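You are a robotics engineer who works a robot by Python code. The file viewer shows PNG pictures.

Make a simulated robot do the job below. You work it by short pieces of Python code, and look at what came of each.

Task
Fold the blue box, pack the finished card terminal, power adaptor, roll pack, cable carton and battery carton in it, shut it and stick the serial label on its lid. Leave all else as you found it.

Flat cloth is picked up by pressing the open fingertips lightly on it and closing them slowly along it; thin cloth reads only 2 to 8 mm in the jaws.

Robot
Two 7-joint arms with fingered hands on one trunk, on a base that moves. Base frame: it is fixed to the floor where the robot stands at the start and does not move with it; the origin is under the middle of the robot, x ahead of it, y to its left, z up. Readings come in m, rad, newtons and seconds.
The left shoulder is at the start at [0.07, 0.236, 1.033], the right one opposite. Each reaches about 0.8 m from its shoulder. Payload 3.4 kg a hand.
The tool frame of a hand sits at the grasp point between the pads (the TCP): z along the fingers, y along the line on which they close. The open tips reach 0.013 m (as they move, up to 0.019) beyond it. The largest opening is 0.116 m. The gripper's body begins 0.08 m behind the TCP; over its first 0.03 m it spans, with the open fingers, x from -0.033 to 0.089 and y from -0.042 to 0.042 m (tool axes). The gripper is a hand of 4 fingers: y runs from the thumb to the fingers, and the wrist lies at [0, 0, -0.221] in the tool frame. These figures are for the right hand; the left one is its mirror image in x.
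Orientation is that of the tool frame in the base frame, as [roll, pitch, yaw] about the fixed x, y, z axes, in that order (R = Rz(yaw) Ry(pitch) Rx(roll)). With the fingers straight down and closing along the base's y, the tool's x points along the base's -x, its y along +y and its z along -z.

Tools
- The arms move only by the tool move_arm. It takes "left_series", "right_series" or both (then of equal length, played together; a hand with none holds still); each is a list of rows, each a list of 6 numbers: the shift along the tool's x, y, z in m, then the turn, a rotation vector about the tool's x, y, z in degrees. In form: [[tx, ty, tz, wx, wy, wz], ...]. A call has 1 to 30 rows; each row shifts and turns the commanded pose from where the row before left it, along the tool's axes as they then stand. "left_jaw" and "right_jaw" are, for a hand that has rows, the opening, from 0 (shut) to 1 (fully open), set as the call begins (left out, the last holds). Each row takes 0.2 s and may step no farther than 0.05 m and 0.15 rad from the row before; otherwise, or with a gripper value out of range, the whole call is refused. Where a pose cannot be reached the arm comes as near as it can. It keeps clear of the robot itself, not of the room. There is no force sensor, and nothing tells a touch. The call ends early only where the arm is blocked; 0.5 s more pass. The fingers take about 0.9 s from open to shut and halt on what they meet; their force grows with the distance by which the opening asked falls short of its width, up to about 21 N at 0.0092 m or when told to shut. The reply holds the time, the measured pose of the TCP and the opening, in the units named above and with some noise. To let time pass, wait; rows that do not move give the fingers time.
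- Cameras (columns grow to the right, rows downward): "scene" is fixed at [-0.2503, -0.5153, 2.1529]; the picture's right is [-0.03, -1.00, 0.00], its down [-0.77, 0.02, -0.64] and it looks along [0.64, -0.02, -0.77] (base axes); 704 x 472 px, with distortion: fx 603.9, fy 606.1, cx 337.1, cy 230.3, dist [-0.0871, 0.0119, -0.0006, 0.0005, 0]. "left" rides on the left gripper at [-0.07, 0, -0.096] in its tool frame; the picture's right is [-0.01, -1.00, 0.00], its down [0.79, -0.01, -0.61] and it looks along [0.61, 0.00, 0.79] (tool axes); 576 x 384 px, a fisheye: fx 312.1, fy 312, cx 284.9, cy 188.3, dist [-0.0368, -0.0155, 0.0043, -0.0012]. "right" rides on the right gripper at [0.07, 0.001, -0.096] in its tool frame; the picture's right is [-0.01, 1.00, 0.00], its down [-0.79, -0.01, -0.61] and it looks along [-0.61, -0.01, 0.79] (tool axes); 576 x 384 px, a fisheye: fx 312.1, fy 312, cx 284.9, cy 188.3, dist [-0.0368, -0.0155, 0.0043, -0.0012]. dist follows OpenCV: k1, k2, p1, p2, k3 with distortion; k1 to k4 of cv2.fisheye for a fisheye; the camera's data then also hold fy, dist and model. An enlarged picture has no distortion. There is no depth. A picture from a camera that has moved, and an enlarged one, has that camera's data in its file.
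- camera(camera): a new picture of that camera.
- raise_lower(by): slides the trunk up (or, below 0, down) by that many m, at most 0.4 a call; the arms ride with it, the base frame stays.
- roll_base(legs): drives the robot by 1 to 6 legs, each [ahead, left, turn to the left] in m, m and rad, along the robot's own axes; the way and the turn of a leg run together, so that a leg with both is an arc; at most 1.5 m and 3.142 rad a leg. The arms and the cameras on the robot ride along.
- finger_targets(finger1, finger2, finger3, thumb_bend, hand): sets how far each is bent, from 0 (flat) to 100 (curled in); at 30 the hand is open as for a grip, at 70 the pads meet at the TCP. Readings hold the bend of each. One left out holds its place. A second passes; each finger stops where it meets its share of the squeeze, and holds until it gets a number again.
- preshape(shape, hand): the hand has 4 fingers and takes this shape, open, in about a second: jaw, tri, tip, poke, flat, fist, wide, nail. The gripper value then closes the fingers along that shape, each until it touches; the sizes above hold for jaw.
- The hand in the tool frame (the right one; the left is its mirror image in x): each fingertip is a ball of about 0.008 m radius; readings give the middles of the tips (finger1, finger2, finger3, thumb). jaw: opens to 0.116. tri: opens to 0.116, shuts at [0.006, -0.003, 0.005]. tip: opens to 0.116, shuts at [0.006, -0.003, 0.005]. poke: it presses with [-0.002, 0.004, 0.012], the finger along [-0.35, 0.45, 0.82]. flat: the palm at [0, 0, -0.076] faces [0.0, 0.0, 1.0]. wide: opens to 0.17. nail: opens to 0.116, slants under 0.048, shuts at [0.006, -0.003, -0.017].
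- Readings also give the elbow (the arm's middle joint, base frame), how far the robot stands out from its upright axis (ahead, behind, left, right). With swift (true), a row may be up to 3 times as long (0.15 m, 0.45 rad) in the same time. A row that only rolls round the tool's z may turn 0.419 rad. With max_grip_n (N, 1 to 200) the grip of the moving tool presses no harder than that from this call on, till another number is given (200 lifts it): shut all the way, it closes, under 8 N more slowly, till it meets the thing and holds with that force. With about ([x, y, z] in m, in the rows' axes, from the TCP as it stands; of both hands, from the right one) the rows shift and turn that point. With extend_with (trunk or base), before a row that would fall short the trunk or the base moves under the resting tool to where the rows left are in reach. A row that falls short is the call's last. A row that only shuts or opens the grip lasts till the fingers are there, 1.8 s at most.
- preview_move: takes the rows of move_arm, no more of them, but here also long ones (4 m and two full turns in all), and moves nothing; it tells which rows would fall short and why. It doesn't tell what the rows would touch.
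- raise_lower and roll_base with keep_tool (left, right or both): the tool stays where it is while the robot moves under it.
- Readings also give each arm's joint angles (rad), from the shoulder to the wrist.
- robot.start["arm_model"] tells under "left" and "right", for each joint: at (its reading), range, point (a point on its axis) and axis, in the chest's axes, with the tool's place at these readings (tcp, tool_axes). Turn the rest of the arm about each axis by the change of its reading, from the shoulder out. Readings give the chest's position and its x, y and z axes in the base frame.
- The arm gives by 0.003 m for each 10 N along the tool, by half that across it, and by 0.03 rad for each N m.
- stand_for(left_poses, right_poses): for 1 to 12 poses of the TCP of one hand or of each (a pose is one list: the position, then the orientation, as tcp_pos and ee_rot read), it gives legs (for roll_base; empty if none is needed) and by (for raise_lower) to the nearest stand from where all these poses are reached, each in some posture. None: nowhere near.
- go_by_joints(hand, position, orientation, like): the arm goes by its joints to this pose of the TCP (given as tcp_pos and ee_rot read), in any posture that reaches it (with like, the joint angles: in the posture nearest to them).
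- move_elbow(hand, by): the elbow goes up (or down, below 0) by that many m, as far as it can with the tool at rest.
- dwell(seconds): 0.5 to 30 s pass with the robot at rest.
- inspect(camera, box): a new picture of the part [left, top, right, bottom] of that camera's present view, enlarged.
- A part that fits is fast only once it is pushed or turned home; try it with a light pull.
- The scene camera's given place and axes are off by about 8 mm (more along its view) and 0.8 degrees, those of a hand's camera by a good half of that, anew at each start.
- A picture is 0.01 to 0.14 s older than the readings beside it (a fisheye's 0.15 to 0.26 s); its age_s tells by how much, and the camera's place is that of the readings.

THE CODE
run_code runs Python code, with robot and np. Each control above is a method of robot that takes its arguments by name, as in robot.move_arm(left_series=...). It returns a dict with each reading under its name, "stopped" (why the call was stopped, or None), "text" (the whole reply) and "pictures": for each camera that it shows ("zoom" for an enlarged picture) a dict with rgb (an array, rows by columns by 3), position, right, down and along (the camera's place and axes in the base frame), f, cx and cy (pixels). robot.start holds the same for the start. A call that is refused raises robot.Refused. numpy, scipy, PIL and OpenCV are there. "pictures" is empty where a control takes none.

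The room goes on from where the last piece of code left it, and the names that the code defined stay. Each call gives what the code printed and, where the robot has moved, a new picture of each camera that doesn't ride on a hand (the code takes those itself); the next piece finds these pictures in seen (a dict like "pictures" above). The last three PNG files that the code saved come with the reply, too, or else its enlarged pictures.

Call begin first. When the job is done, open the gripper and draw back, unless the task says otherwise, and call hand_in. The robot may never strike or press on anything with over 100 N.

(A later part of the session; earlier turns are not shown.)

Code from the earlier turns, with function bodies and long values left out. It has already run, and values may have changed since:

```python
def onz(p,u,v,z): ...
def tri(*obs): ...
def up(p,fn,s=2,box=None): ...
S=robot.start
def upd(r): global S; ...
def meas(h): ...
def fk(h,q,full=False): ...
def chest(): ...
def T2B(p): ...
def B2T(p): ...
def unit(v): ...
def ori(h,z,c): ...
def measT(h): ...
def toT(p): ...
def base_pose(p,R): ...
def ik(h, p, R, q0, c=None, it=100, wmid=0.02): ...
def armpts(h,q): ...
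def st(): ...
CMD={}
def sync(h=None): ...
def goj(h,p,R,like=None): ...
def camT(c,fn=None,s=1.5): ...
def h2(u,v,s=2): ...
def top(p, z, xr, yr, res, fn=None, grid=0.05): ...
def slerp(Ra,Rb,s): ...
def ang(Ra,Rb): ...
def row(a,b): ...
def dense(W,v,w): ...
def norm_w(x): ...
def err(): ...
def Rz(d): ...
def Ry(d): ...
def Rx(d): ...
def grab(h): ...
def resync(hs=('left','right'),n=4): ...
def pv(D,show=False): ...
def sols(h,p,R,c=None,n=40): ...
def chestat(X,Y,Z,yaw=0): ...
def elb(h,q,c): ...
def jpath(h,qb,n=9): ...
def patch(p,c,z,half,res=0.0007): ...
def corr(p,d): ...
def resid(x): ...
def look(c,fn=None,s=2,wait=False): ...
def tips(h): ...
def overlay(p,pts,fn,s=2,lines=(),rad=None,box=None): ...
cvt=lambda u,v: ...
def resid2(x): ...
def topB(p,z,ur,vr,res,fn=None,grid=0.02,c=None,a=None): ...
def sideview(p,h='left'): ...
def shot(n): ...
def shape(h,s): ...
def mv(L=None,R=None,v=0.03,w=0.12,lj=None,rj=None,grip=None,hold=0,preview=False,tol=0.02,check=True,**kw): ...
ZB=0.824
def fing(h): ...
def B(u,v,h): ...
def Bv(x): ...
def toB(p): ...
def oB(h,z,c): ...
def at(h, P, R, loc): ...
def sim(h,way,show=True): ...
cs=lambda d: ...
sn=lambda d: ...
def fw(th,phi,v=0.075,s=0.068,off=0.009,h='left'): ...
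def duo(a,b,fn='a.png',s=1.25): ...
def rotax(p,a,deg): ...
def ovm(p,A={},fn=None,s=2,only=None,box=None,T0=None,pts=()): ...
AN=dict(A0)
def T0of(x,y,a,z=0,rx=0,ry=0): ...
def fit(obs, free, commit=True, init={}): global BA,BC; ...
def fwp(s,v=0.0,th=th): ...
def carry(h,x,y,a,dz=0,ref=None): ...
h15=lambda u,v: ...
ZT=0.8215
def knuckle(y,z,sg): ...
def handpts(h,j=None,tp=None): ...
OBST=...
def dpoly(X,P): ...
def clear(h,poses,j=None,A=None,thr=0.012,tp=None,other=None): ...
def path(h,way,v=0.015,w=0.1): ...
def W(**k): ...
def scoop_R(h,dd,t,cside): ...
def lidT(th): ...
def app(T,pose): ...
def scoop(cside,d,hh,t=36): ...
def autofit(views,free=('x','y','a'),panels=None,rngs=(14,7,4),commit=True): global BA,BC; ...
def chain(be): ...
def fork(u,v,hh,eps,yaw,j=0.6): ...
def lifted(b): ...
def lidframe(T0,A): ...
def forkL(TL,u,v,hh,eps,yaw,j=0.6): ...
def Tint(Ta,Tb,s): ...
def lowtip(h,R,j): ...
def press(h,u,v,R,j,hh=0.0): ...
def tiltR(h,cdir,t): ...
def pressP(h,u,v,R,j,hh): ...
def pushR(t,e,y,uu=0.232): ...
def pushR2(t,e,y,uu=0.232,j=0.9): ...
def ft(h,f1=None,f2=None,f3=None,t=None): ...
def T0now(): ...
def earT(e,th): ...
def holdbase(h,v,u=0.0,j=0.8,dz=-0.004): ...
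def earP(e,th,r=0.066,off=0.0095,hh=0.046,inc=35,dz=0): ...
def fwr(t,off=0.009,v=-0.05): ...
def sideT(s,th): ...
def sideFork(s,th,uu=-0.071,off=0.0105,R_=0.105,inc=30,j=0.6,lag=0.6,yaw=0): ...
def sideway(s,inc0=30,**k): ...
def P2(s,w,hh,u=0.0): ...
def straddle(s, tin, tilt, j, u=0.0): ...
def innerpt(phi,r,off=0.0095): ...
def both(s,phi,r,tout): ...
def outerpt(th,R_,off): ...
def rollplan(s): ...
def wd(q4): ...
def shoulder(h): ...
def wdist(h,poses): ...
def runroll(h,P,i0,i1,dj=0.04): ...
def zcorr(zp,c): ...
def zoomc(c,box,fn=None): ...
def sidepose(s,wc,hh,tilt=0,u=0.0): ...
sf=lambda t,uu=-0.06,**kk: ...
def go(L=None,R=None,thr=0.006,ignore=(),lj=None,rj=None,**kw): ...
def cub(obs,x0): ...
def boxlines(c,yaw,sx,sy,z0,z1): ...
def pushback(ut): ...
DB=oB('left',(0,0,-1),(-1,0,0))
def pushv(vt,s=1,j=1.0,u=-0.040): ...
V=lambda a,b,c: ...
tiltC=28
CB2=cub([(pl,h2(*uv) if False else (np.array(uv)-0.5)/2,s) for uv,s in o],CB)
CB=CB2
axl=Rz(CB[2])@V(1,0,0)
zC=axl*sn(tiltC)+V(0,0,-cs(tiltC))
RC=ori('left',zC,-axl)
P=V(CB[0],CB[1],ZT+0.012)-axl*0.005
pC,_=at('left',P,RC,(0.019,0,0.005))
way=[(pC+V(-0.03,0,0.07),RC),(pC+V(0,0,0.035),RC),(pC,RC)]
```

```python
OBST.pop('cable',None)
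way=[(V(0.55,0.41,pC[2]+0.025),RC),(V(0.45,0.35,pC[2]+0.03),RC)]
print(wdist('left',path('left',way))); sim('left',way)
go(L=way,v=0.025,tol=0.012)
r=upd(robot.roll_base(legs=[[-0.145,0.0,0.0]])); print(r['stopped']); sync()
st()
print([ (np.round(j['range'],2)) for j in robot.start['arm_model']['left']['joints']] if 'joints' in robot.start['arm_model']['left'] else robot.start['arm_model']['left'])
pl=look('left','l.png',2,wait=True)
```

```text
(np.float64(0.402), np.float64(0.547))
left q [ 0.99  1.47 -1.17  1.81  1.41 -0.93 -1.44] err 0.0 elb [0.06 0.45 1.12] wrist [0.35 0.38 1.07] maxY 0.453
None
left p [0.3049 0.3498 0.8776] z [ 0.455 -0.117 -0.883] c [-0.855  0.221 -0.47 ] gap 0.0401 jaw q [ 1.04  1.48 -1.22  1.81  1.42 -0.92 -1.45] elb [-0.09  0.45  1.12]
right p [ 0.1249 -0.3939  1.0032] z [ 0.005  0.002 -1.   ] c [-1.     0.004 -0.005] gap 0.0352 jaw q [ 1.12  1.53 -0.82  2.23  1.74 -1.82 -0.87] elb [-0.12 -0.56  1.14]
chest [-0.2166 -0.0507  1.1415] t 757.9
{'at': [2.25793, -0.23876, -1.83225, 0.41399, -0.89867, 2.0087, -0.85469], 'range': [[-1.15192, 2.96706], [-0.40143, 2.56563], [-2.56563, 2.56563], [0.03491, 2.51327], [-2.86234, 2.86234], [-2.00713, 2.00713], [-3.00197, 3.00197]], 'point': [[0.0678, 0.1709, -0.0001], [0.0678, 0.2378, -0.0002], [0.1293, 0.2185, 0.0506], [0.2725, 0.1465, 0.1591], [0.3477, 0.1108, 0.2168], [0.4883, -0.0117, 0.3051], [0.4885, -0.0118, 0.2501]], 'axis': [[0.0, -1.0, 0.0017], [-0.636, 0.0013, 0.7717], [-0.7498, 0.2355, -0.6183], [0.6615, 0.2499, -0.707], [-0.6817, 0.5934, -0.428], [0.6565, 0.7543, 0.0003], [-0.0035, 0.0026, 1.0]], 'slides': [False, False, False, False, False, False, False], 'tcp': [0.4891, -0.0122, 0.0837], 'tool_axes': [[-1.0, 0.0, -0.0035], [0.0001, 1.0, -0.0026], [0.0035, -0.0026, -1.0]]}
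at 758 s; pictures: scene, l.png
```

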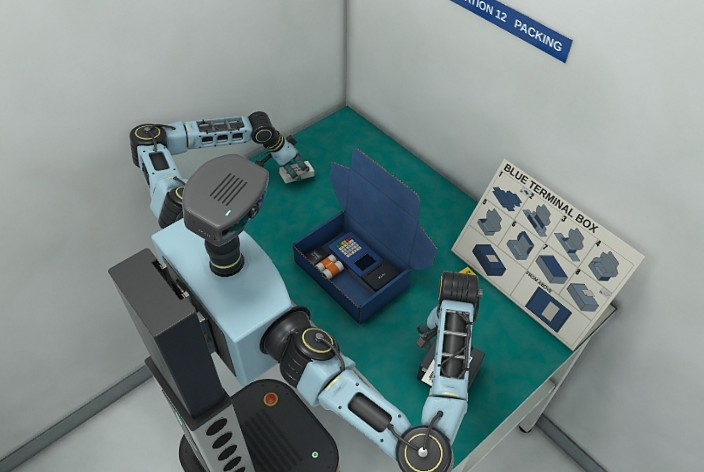

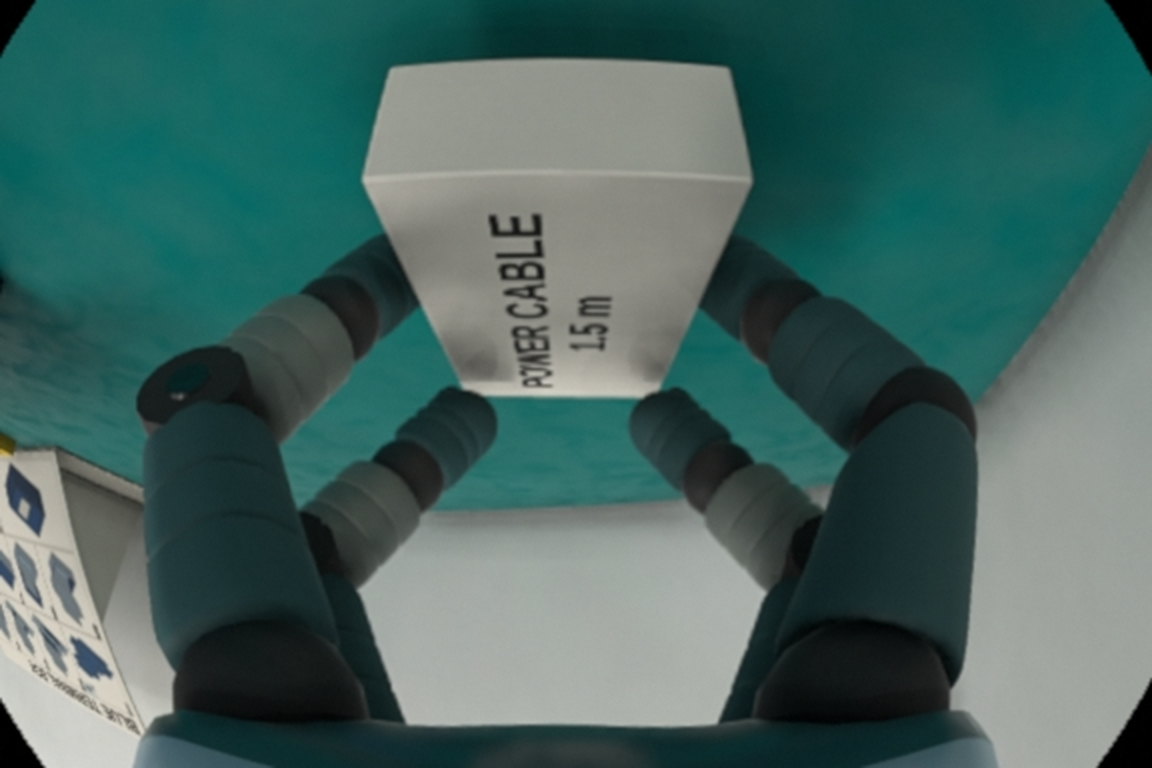

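```python
pS=V(0.27,0.33,pC[2])
way=[(pS+V(0,0,0.018),RC)]
print(wdist('left',path('left',way)))
go(L=way,v=0.025,tol=0.012); err()
dz=measT('left')[0][2]-CMD['left'][0][2]
mv(L=[(pS+V(0,0,-0.001-dz),RC)],v=0.006,tol=0.008); err(); st()
mv(lj=0.62,hold=4)
mv(L=[(pS+V(-0.01,0,0.06),RC)],v=0.02)
pl=look('left','l.png',2,wait=True)
```

```text
(np.float64(0.365), np.float64(0.389))
WARN left elbow [-0.1079  0.4575  1.1369]
left err mm [2.6 0.2 0.2] deg [ 0.12 -0.05 -0.3 ]
right err mm [ 1.7 -0.9 -1.4] deg [0.   0.4  0.06]
WARN left elbow [-0.1068  0.4574  1.1326]
left err mm [1.2 1.2 1.8] deg [ 0.01 -0.08  0.17]
right err mm [ 1.1 -1.3 -1.5] deg [0.   0.29 0.06]
left p [0.2712 0.3312 0.8475] z [ 0.457 -0.113 -0.882] c [-0.856  0.213 -0.471] gap 0.0403 jaw q [ 0.96  1.55 -1.27  1.96  1.31 -0.81 -1.3 ] elb [-0.11  0.46  1.13]
right p [ 0.126  -0.3952  1.0017] z [ 0.     0.002 -1.   ] c [-1.     0.003  0.   ] gap 0.0352 jaw q [ 1.12  1.52 -0.82  2.23  1.74 -1.82 -0.87] elb [-0.12 -0.56  1.14]
chest [-0.2144 -0.0515  1.1427] t 760.8
WARN left elbow [-0.1068  0.4574  1.1326]
WARN left elbow [-0.1255  0.4579  1.1484]
at 765 s; pictures: scene, l.png
```

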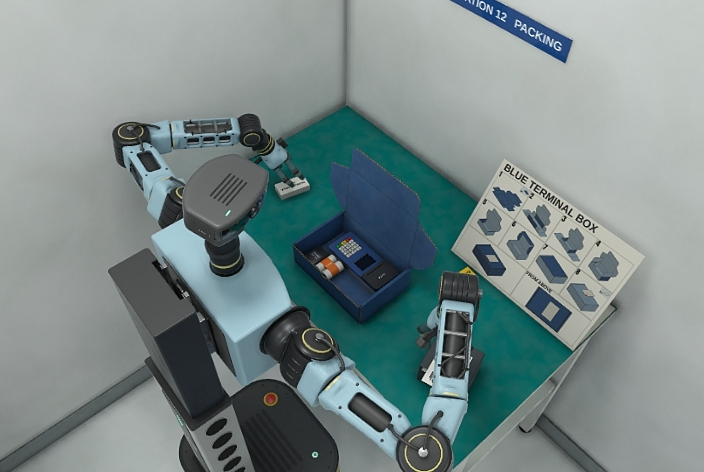

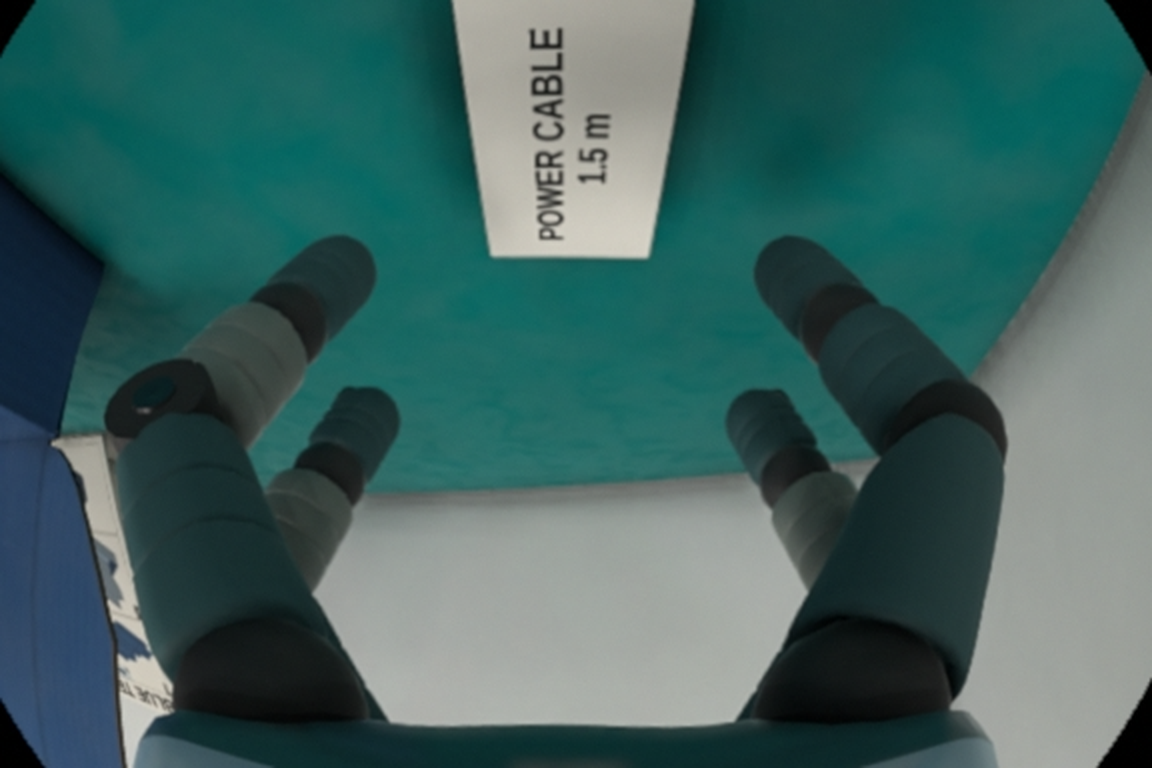

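```python
r=upd(robot.raise_lower(by=0.05)); sync()
def Dv(h,psi): return ori(h,V(0,0,-1),-V(cs(psi),sn(psi),0))
way=[(V(0.263,0.334,0.93),Dv('left',20)),(V(0.263,0.334,0.90),Dv('left',76))]
print(wdist('left',path('left',way))); sim('left',way)
go(L=way,v=0.03,lj=0.97)
st()
pl=look('left','l.png',2,wait=True)
```

```text
(np.float64(0.355), np.float64(0.436))
left q [ 1.15  1.22 -1.26  1.64  1.42 -1.49  0.18] err 0.0 elb [-0.02  0.43  1.15] wrist [0.26 0.33 1.12] maxY 0.459
left p [0.2632 0.3338 0.9004] z [ 0.002 -0.    -1.   ] c [-0.246 -0.969 -0.   ] gap 0.1121 jaw q [ 1.05  1.22 -1.14  1.64  1.4  -1.52  0.16] elb [-0.03  0.43  1.14]
right p [ 0.127  -0.3948  1.0519] z [ 0.     0.002 -1.   ] c [-1.     0.003  0.   ] gap 0.0352 jaw q [ 1.16  1.53 -0.86  2.23  1.74 -1.81 -0.87] elb [-0.12 -0.56  1.2 ]
chest [-0.2133 -0.051   1.1905] t 769.8
at 770 s; pictures: scene, l.png
```

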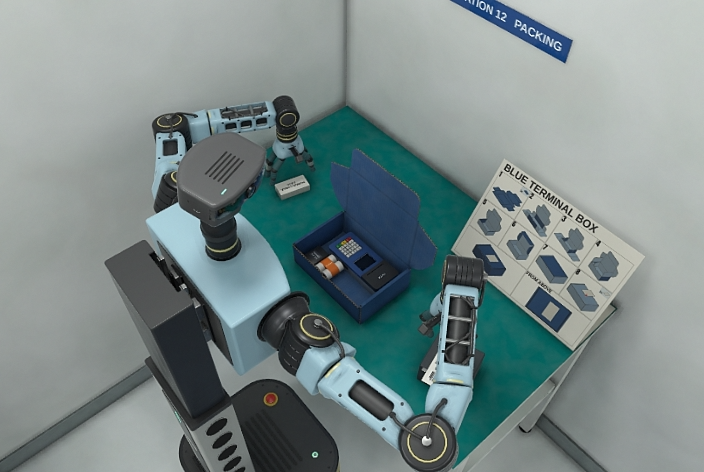

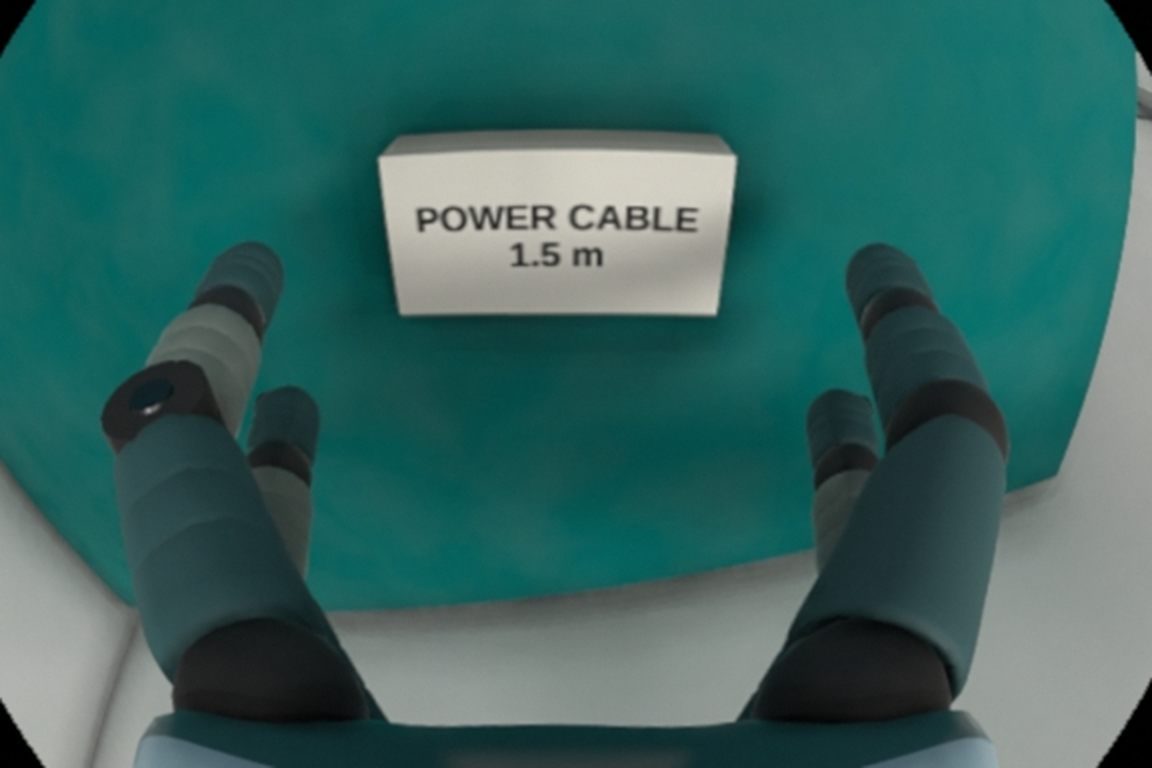

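```python
o=[((378,157),(1,-1,1)),((737,155),(-1,-1,1)),((717,316),(-1,1,1)),((399,315),(1,1,1)),((398,137),(1,-1,0)),((719,135),(-1,-1,0))]
CB3=cub([(pl,(np.array(uv)-0.5)/2,s) for uv,s in o],[0.263,0.334,-14,*CB[3:]])
RG=Dv('left',CB3[2]+90); zgC=ZT+0.017
pG=V(CB3[0],CB3[1],zgC)
mv(L=[(pG+V(0,0,0.03),RG)],v=0.02,tol=0.008); err()
e=measT('left')[0]-CMD['left'][0]
mv(L=[(pG-e*0.7,RG)],v=0.012,tol=0.008); err(); st()
pl=look('left','l.png',2,wait=True)
```

```text
[  0.2654   0.3309 -13.8455   0.0942   0.0495   0.0213] [-0.2  0.   0.   0.4 -0.2 -0.3  0.5  0.2 -0.3 -0.4  0.2  0. ]
left err mm [2.  0.2 0.1] deg [-0.06  0.23 -0.44]
right err mm [-0.3 -0.2  0.5] deg [-0.   -0.11 -0.  ]
left err mm [0.3 0.3 2.1] deg [-0.08  0.17 -0.44]
right err mm [-0.2 -0.1  0.4] deg [-0.   -0.11 -0.  ]
left p [0.2643 0.3311 0.8405] z [-0.003 -0.001 -1.   ] c [-0.247 -0.969  0.002] gap 0.1121 jaw q [ 1.    1.17 -1.24  1.56  1.35 -1.37  0.15] elb [-0.02  0.42  1.13]
right p [ 0.1271 -0.3947  1.0519] z [ 0.     0.002 -1.   ] c [-1.     0.003  0.   ] gap 0.0352 jaw q [ 1.16  1.53 -0.86  2.23  1.74 -1.82 -0.87] elb [-0.12 -0.56  1.2 ]
chest [-0.2133 -0.0509  1.1901] t 772.3
at 773 s; pictures: scene, l.png
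```

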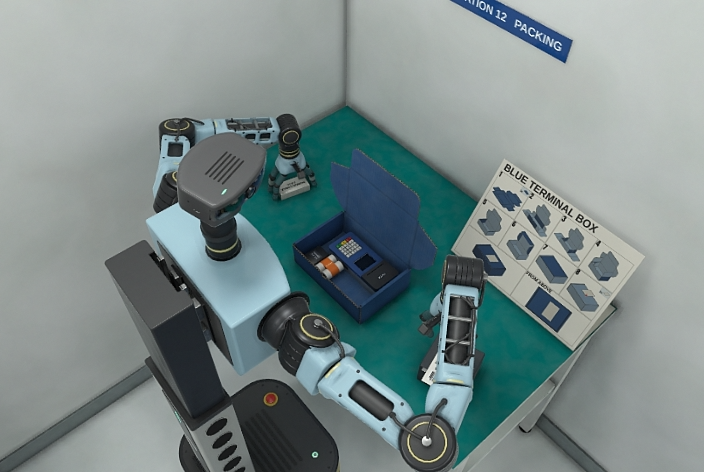

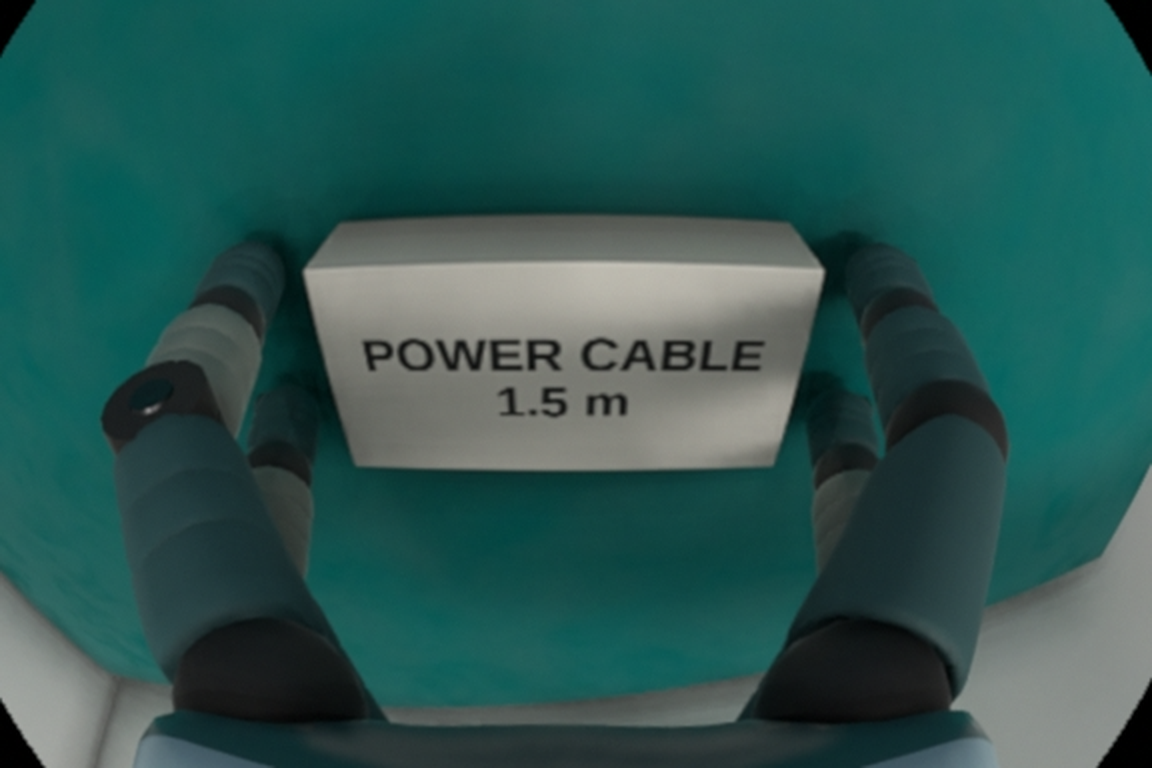

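```python
pgc=CMD['left'][0].copy()
mv(L=[(pgc+V(0,0,-0.0008),RG)],v=0.01,tol=0.008)
mv(lj=0.72,grip=14,hold=5); fing('left')
zg_meas=measT('left')[0][2]; print(zg_meas)
mv(L=[(pgc+V(0,0,0.02),RG)],v=0.01,tol=0.008); fing('left')
pK=B(-0.036,-0.051,0.018)
for j in (0.8,0.86):
    clear('left',[(pK+V(0,0,z),DB) for z in np.arange(0,0.12,0.005)],j=j)
pl=look('left','l.png',2,wait=True)
```

```text
left tcp [0.2639 0.3309 0.8402] gap 0.0931 bend [40.0, 40.0, 39.0, 38.0] tips [ 0.0516  0.0044  0.0518  0.0059 -0.052   0.0053 -0.0521  0.0055]
0.8402
left tcp [0.2645 0.3312 0.8603] gap 0.0931 bend [40.0, 40.0, 39.0, 38.0] tips [ 0.0516  0.0044  0.0518  0.0059 -0.052   0.0053 -0.0521  0.0055]
left near: {'table': (0.0075, 'tip0', 0), 'termIn': (0.009, 'link2', 4), 'rollIn': (-0.0001, 'link2', 0), 'base': (0.0048, 'tip0', 0), 'eFR': (0.0084, 'knu0', 0), 'tR': (0.0054, 'knu0', 3), 'iR': (0.0053, 'knu0', 0)}
left near: {'table': (0.0075, 'tip0', 0), 'termIn': (0.009, 'link2', 4), 'rollIn': (-0.0029, 'link2', 1), 'base': (0.0048, 'tip0', 0), 'eFR': (0.0082, 'knu0', 0), 'tR': (0.0051, 'knu0', 3), 'iR': (0.0051, 'knu0', 3)}
at 777 s; pictures: scene, l.png
```

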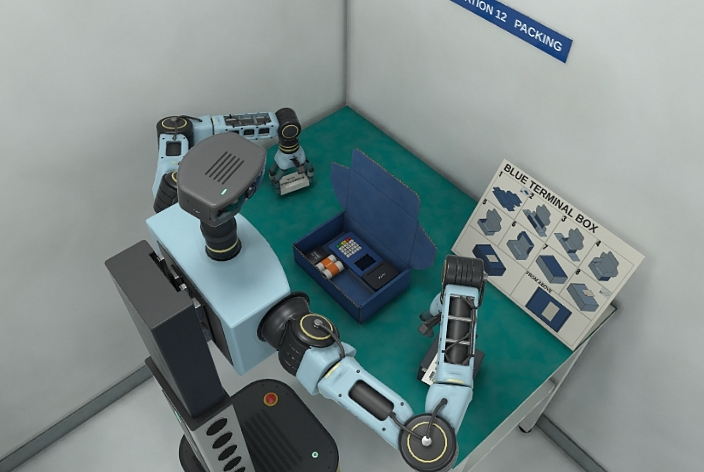

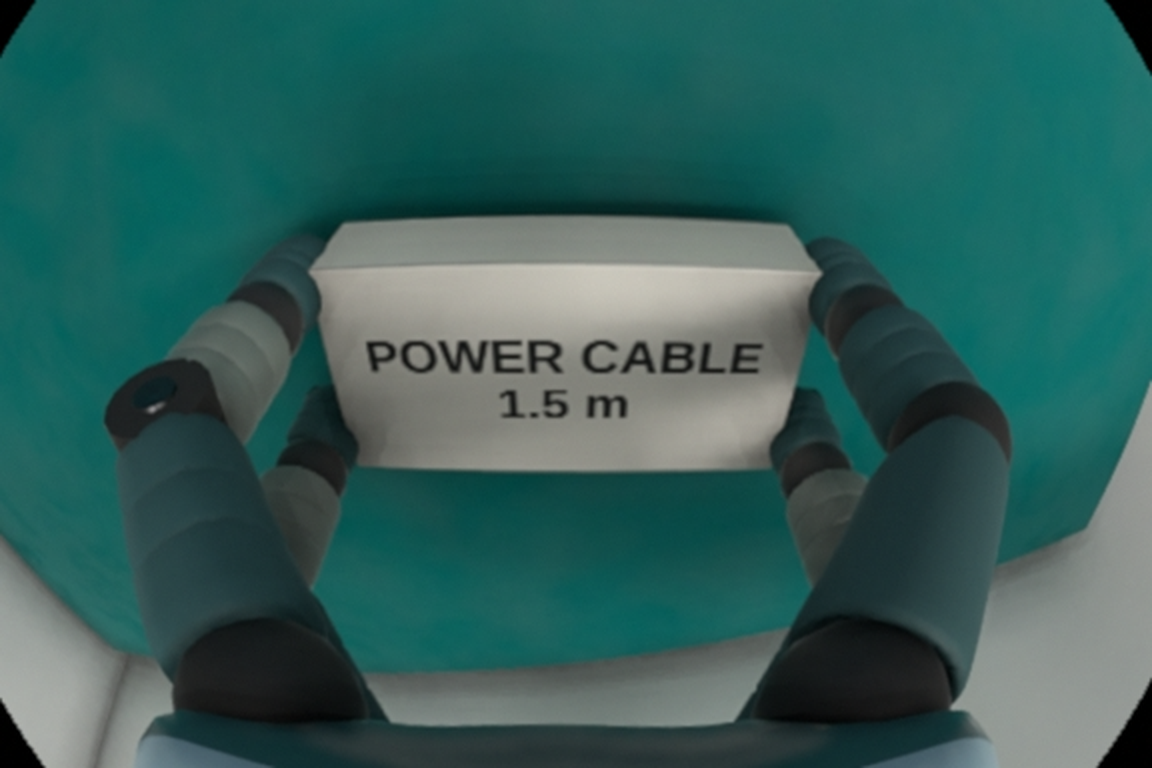

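```python
pK=B(-0.036,-0.052,zg_meas-ZT)
way=[(V(0.24,0.32,0.95),Dv('left',60)),(V(0.16,0.24,0.965),Dv('left',10)),(V(0.15,0.1,0.965),DB),(pK+V(0,0,0.115),DB)]
print(wdist('left',path('left',way))); sim('left',way)
go(L=way,v=0.03,tol=0.012)
err(); fing('left')
pl=look('left','l.png',2,wait=True)
ovm(pl,AN,'l.png',2)
```

```text
(np.float64(0.296), np.float64(0.437))
left q [ 1.53  0.29 -1.57  1.86  1.53 -1.57  0.03] err 0.0 elb [0.13 0.23 1.18] wrist [ 0.15 -0.07  1.18] maxY 0.448
left err mm [-2.4  3.4  2. ] deg [-0.03 -0.11 -0.05]
right err mm [-0.6 -1.2 -0.2] deg [ 0.17 -0.17 -0.  ]
left tcp [ 0.1487 -0.0707  0.9597] gap 0.093 bend [40.0, 40.0, 39.0, 38.0] tips [ 0.0516  0.0044  0.0518  0.0059 -0.052   0.0053 -0.0521  0.0055]
at 783 s; pictures: scene, l.png
```

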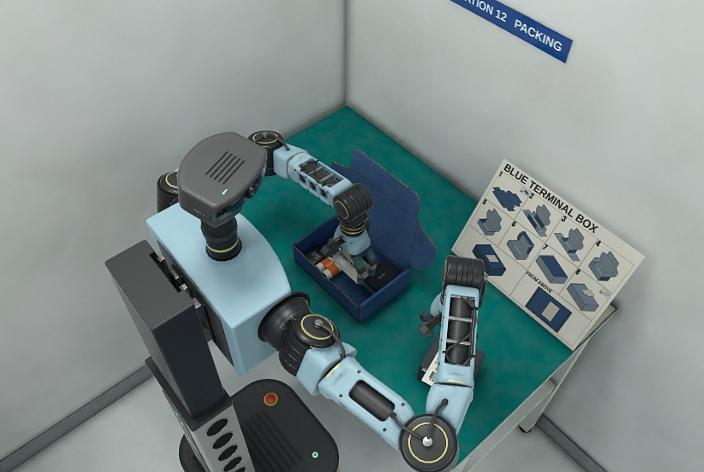

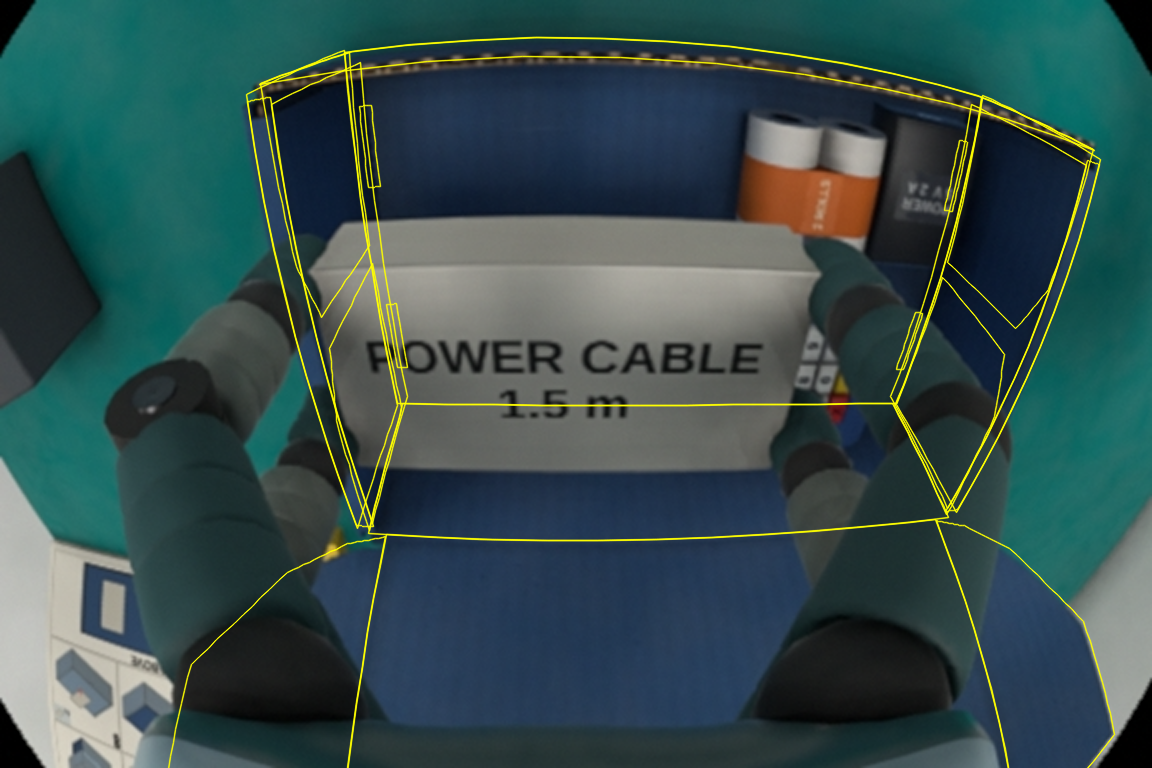

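```python
def fine(h,p,R,v=0.015,tol=0.008,k=0.8):
    e=measT(h)[0]-CMD[h][0]
    mv(**{('L' if h=='left' else 'R'):[(p-k*e,R)]},v=v,tol=tol)
    print(h,'miss mm',((measT(h)[0]-p)*1000).round(1),'box',toB(measT(h)[0]))
for z in (0.07,0.045,0.02,0.006):
    fine('left',pK+V(0,0,z),DB)
fing('left')
zoomc('scene',[270,200,430,330],'z.png')
```

```text
left miss mm [ 0.2 -1.8 -1.7] box [-0.0358 -0.0538  0.087 ]
left miss mm [0.  1.3 0.1] box [-0.0359 -0.0507  0.0638]
left miss mm [0.9 0.3 1.2] box [-0.0351 -0.0517  0.0399]
left miss mm [-0.8 -0.4 -1.2] box [-0.0368 -0.0524  0.0235]
left tcp [ 0.1502 -0.0745  0.8475] gap 0.093 bend [40.0, 40.0, 39.0, 38.0] tips [ 0.0516  0.0044  0.0518  0.0059 -0.052   0.0053 -0.0521  0.0055]
at 788 s; pictures: scene, z.png
```

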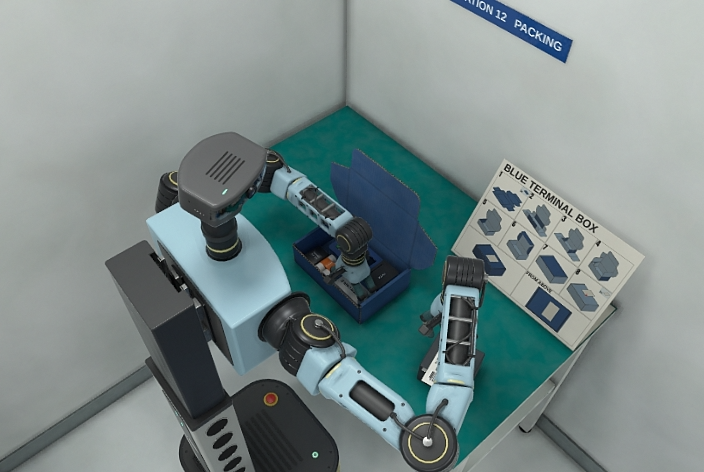

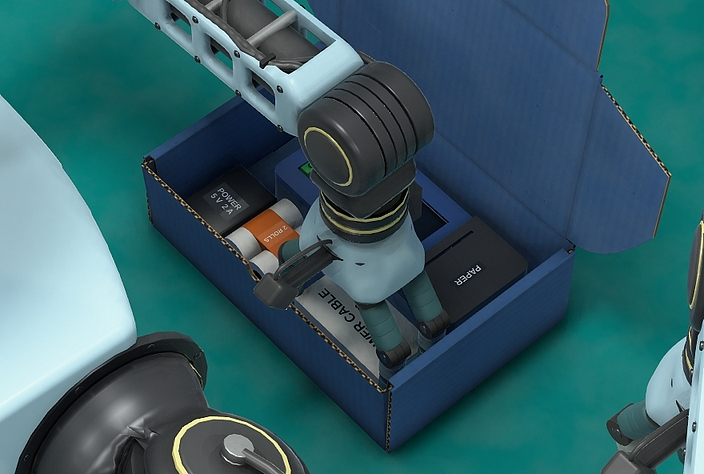

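```python
c0=CMD['left'][0].copy()
mv(L=[(c0+V(0,0,-0.0055),DB)],v=0.004,tol=0.008); err(); print(toB(measT('left')[0]))
mv(lj=0.865,hold=4); fing('left')
c0=CMD['left'][0].copy()
mv(L=[(c0+V(0,0,0.025),DB)],v=0.008,tol=0.008)
mv(L=[(c0+V(0,0.002,0.04),DB)],v=0.01,tol=0.008)
mv(L=[(c0+V(0,0.01,0.08),DB),(c0+V(-0.02,0.02,0.14),DB)],v=0.02,tol=0.01)
pl=look('left','l.png',2,wait=True)
zoomc('scene',[270,200,430,330],'z.png')
```

```text
left err mm [0.8 1.2 0.3] deg [-0.03 -0.23 -0.05]
right err mm [-0.6 -1.7 -0.5] deg [ 0.06 -0.23 -0.11]
[-0.0351 -0.0523  0.0185]
left tcp [ 0.152  -0.0743  0.8425] gap 0.0986 bend [36.0, 36.0, 36.0, 36.0] tips [ 0.058   0.0034  0.0579  0.0055 -0.0576  0.0054 -0.057   0.0043]
at 795 s; pictures: scene, l.png, z.png
```

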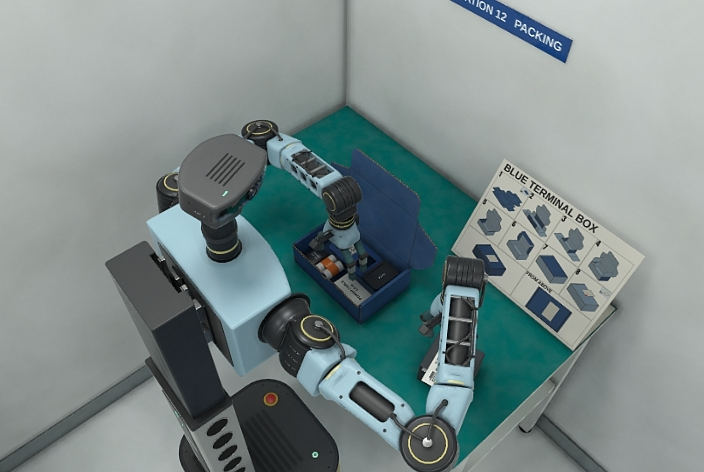

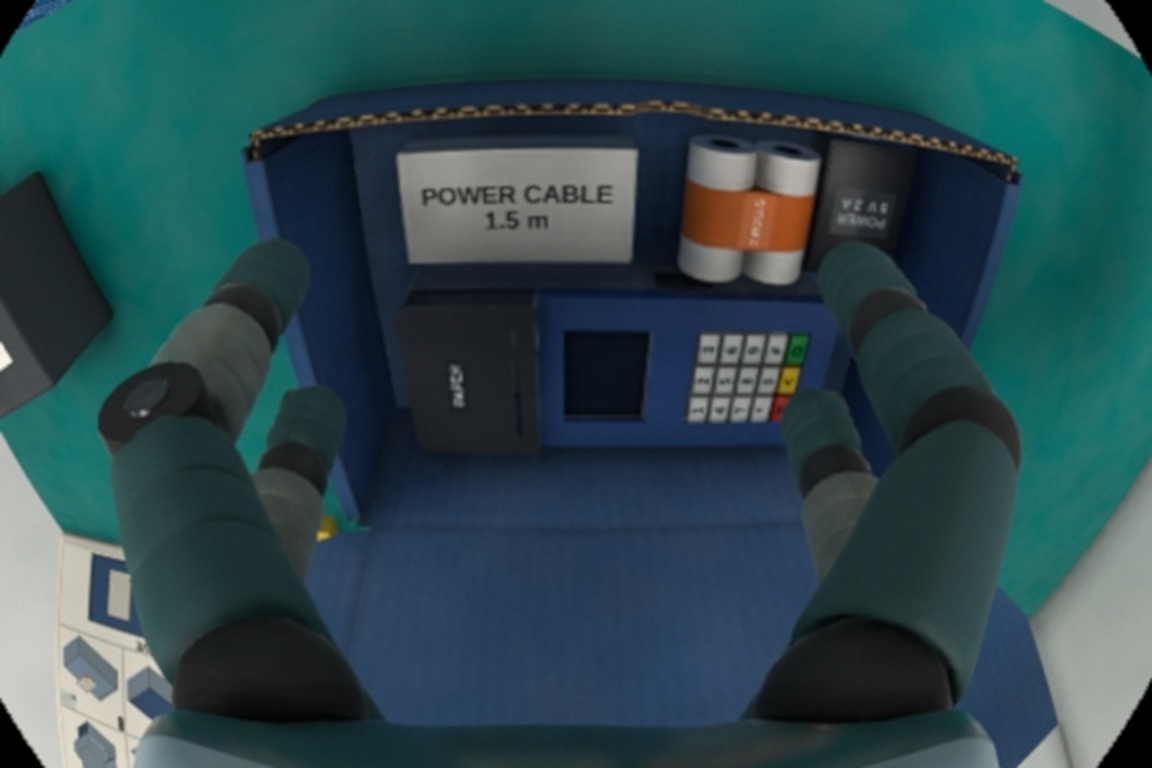

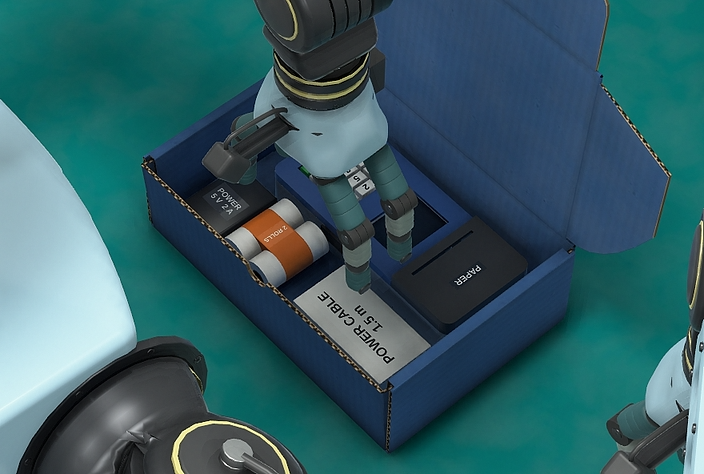

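```python
for nm,(a,b,h) in dict(c1=(397,155,0.021),c2=(638,150,0.021),c3=(632,262,0.021),c4=(408,263,0.021),rl=(683,210,0.016),a1=(829,140,0.021),a2=(914,150,0.021),rb=(712,278,0.027),rf=(722,153,0.027)).items():
    print(nm,toB(onz(pl,a/2,b/2,ZB+h)))
OBST['cabIn']=(tuple(B(-0.061,-0.100,-0.003)),tuple(B(-0.010,-0.004,0.021)))
OBST['rollIn']=(tuple(B(-0.064,0.016,-0.003)),tuple(B(-0.005,0.072,0.028)))
OBST['adapIn']=(tuple(B(-0.072,0.074,-0.003)),tuple(B(-0.008,0.118,0.021)))
for t in (22,26,30):
    Rd=oB('left',V(0,sn(t),-cs(t)),V(-1,0,0))
    loc=(0,0.008*np.sign((Rd[:,1]@V(0,-1,0))),0.005)
    pd,_=at('left',B(-0.039,0.092,0.021+0.008),Rd,loc)
    print(t,loc); clear('left',[(pd+V(0,0,z),Rd) for z in np.arange(0,0.1,0.005)]+[(pd+V(0.008,-0.011,0),Rd)],j=0.0)
```

```text
c1 [-0.0589 -0.101   0.021 ]
c2 [-0.0593 -0.0059  0.021 ]
c3 [-0.0094 -0.0058  0.021 ]
c4 [-0.0096 -0.1017  0.021 ]
rl [-0.0321  0.015   0.016 ]
a1 [-0.0702  0.0731  0.021 ]
a2 [-0.0718  0.1157  0.021 ]
rb [-0.0059  0.0283  0.027 ]
rf [-0.0616  0.0262  0.027 ]
22 (0, np.float64(0.008), 0.005)
left near: {'adapIn': (0.0, 'tip0', 0), 'rollIn': (-0.0027, 'link0', 20), 'eFL': (-0.0006, 'knu3', 0), 'sL': (0.0023, 'knu2', 0), 'tL': (-0.0046, 'knu2', 0), 'iL': (-0.0046, 'knu2', 0), 'termIn': (0.0042, 'link1', 20)}
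26 (0, np.float64(0.008), 0.005)
left near: {'termIn': (0.004, 'knu1', 20), 'adapIn': (0.0, 'tip0', 0), 'rollIn': (-0.0033, 'link0', 20), 'eFL': (0.0036, 'knu3', 0), 'sL': (0.0065, 'knu2', 0), 'tL': (-0.0003, 'knu2', 0), 'iL': (-0.0003, 'knu2', 0)}
30 (0, np.float64(0.008), 0.005)
left near: {'termIn': (0.003, 'knu1', 20), 'adapIn': (0.0, 'tip0', 0), 'rollIn': (-0.0039, 'link0', 20), 'eFL': (0.0078, 'knu3', 0), 'sL': (0.0108, 'knu3', 0), 'tL': (0.0039, 'knu3', 0), 'iL': (0.0039, 'knu3', 0)}
at 795 s; pictures: none, as the robot has not moved
```

```python
t=30
Rd=oB('left',V(0,sn(t),-cs(t)),V(-1,0,0))
pd,_=at('left',B(-0.040,0.091,0.021+0.008),Rd,(0,0.008,0.005))
way=[(pd+V(0,-0.02,0.11),Rd),(pd+V(0,-0.003,0.05),Rd),(pd+V(0,0,0.02),Rd)]
print(wdist('left',path('left',way))); sim('left',way)
mv(lj=0.0,hold=4,grip=20)
go(L=way,v=0.025,tol=0.01,thr=0.003)
err(); fing('left')
fine('left',pd+V(0,0,0.006),Rd,v=0.008)
print([toB(x) for x in tips('left')])
zoomc('scene',[270,200,430,330],'z.png')
```

```text
(np.float64(0.364), np.float64(0.381))
left q [ 1.69  0.31 -2.05  1.91  1.55 -1.64  0.03] err 0.0 elb [0.13 0.24 1.21] wrist [ 0.15 -0.04  1.07] maxY 0.247
left err mm [-2.4  1.3  1.6] deg [ 0.29  0.06 -0.22]
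right err mm [-0.6 -1.6 -0.3] deg [ 0.06 -0.23 -0.11]
left tcp [0.144  0.0746 0.8829] gap 0.0 bend [71.0, 72.0, 71.0, 70.0] tips [ 0.0063  0.004   0.0047  0.004  -0.006   0.0039 -0.0023  0.0037]
left miss mm [ 1.9 -0.7 -2. ] box [-0.0381  0.0947  0.0413]
[array([-0.0566,  0.0913,  0.0347]), array([-0.019 ,  0.0926,  0.0354]), array([-0.0199,  0.1018,  0.0409]), array([-0.0571,  0.0986,  0.0393])]
at 803 s; pictures: scene, z.png
```

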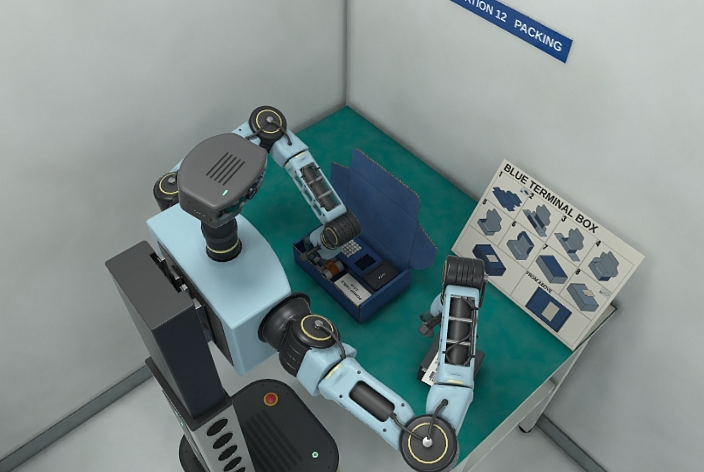

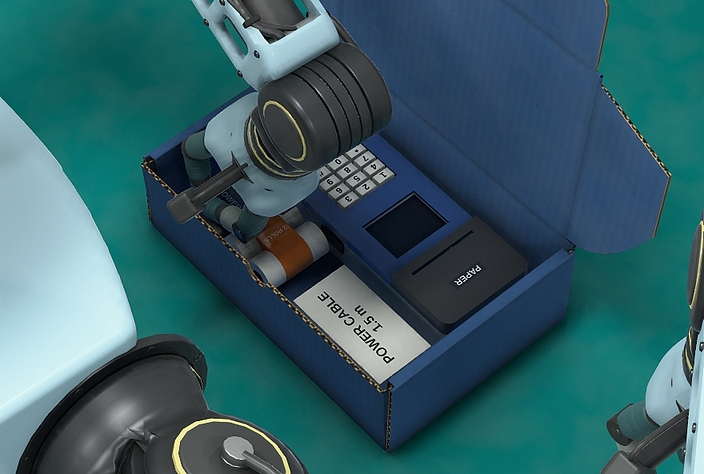

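```python
for dz in (0.004,0.002,0.002,0.0015):
    c0=CMD['left'][0].copy()
    mv(L=[(c0+V(0,0,-dz),Rd)],v=0.005,tol=0.008)
    print('cmd h',round(toB(CMD['left'][0])[2],4),'err',((measT('left')[0]-CMD['left'][0])*1000).round(1),[toB(x).round(4) for x in tips('left')[:2]], S['left_bend'])
zoomc('scene',[290,215,370,280],'z.png')
```

```text
cmd h 0.0381 err [-0.3  1.4  1.1] [array([-0.0568,  0.0924,  0.0326]), array([-0.0192,  0.0937,  0.0334])] [71.0, 72.0, 71.0, 70.0]
cmd h 0.0361 err [-0.3  2.   2.3] [array([-0.0568,  0.0931,  0.0318]), array([-0.0192,  0.0942,  0.0325])] [71.0, 72.0, 71.0, 70.0]
cmd h 0.0341 err [0.2 1.  3.7] [array([-0.0571,  0.0923,  0.0316]), array([-0.0187,  0.0932,  0.0319])] [71.0, 72.0, 71.0, 70.0]
cmd h 0.0326 err [0.3 0.9 4.7] [array([-0.0567,  0.0913,  0.0315]), array([-0.0186,  0.0931,  0.0314])] [71.0, 72.0, 71.0, 70.0]
at 805 s; pictures: scene, z.png
```

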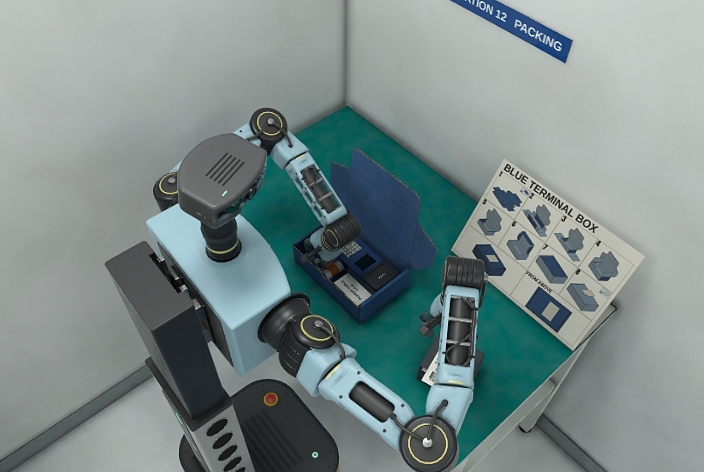

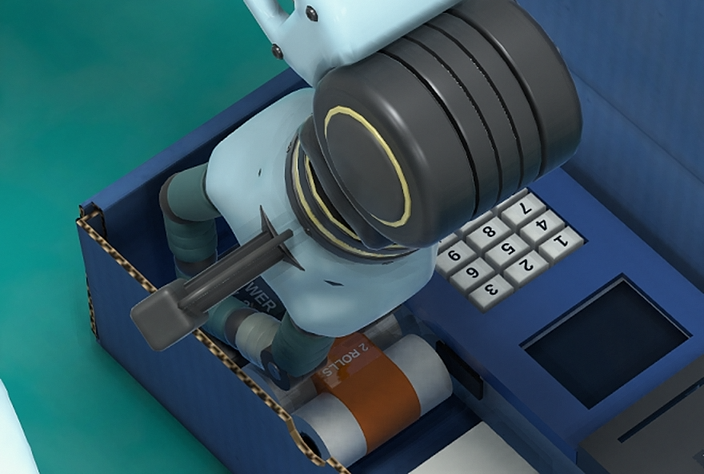

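```python
c0=CMD['left'][0].copy()
mv(L=[(c0+V(0,0,0.002),Rd)],v=0.005,tol=0.008); err()
mv(L=[(c0+V(0.0065,-0.012,0.002),Rd)],v=0.003,tol=0.009); err()
c0=CMD['left'][0].copy()
mv(L=[(c0+V(0,0,0.015),Rd)],v=0.006,tol=0.008)
go(L=[(c0+V(0,-0.01,0.06),Rd),(c0+V(-0.01,-0.03,0.12),Rd),(B(-0.055,0.03,0.15),DB)],v=0.025,tol=0.01,thr=0.002)
mv(lj=1.0,hold=4)
pl=look('left','l.png',2,wait=True)
zoomc('scene',[270,200,430,330],'z.png')
```

```text
left err mm [0.3 0.9 2.7] deg [ 0.34  0.23 -0.28]
right err mm [-1.6 -1.5  0.5] deg [ 0.06 -0.23 -0.11]
left err mm [-0.7  1.9  3.1] deg [ 0.46  0.34 -0.45]
right err mm [-1.6 -1.3  0.7] deg [ 0.06 -0.23 -0.11]
at 813 s; pictures: scene, l.png, z.png
```

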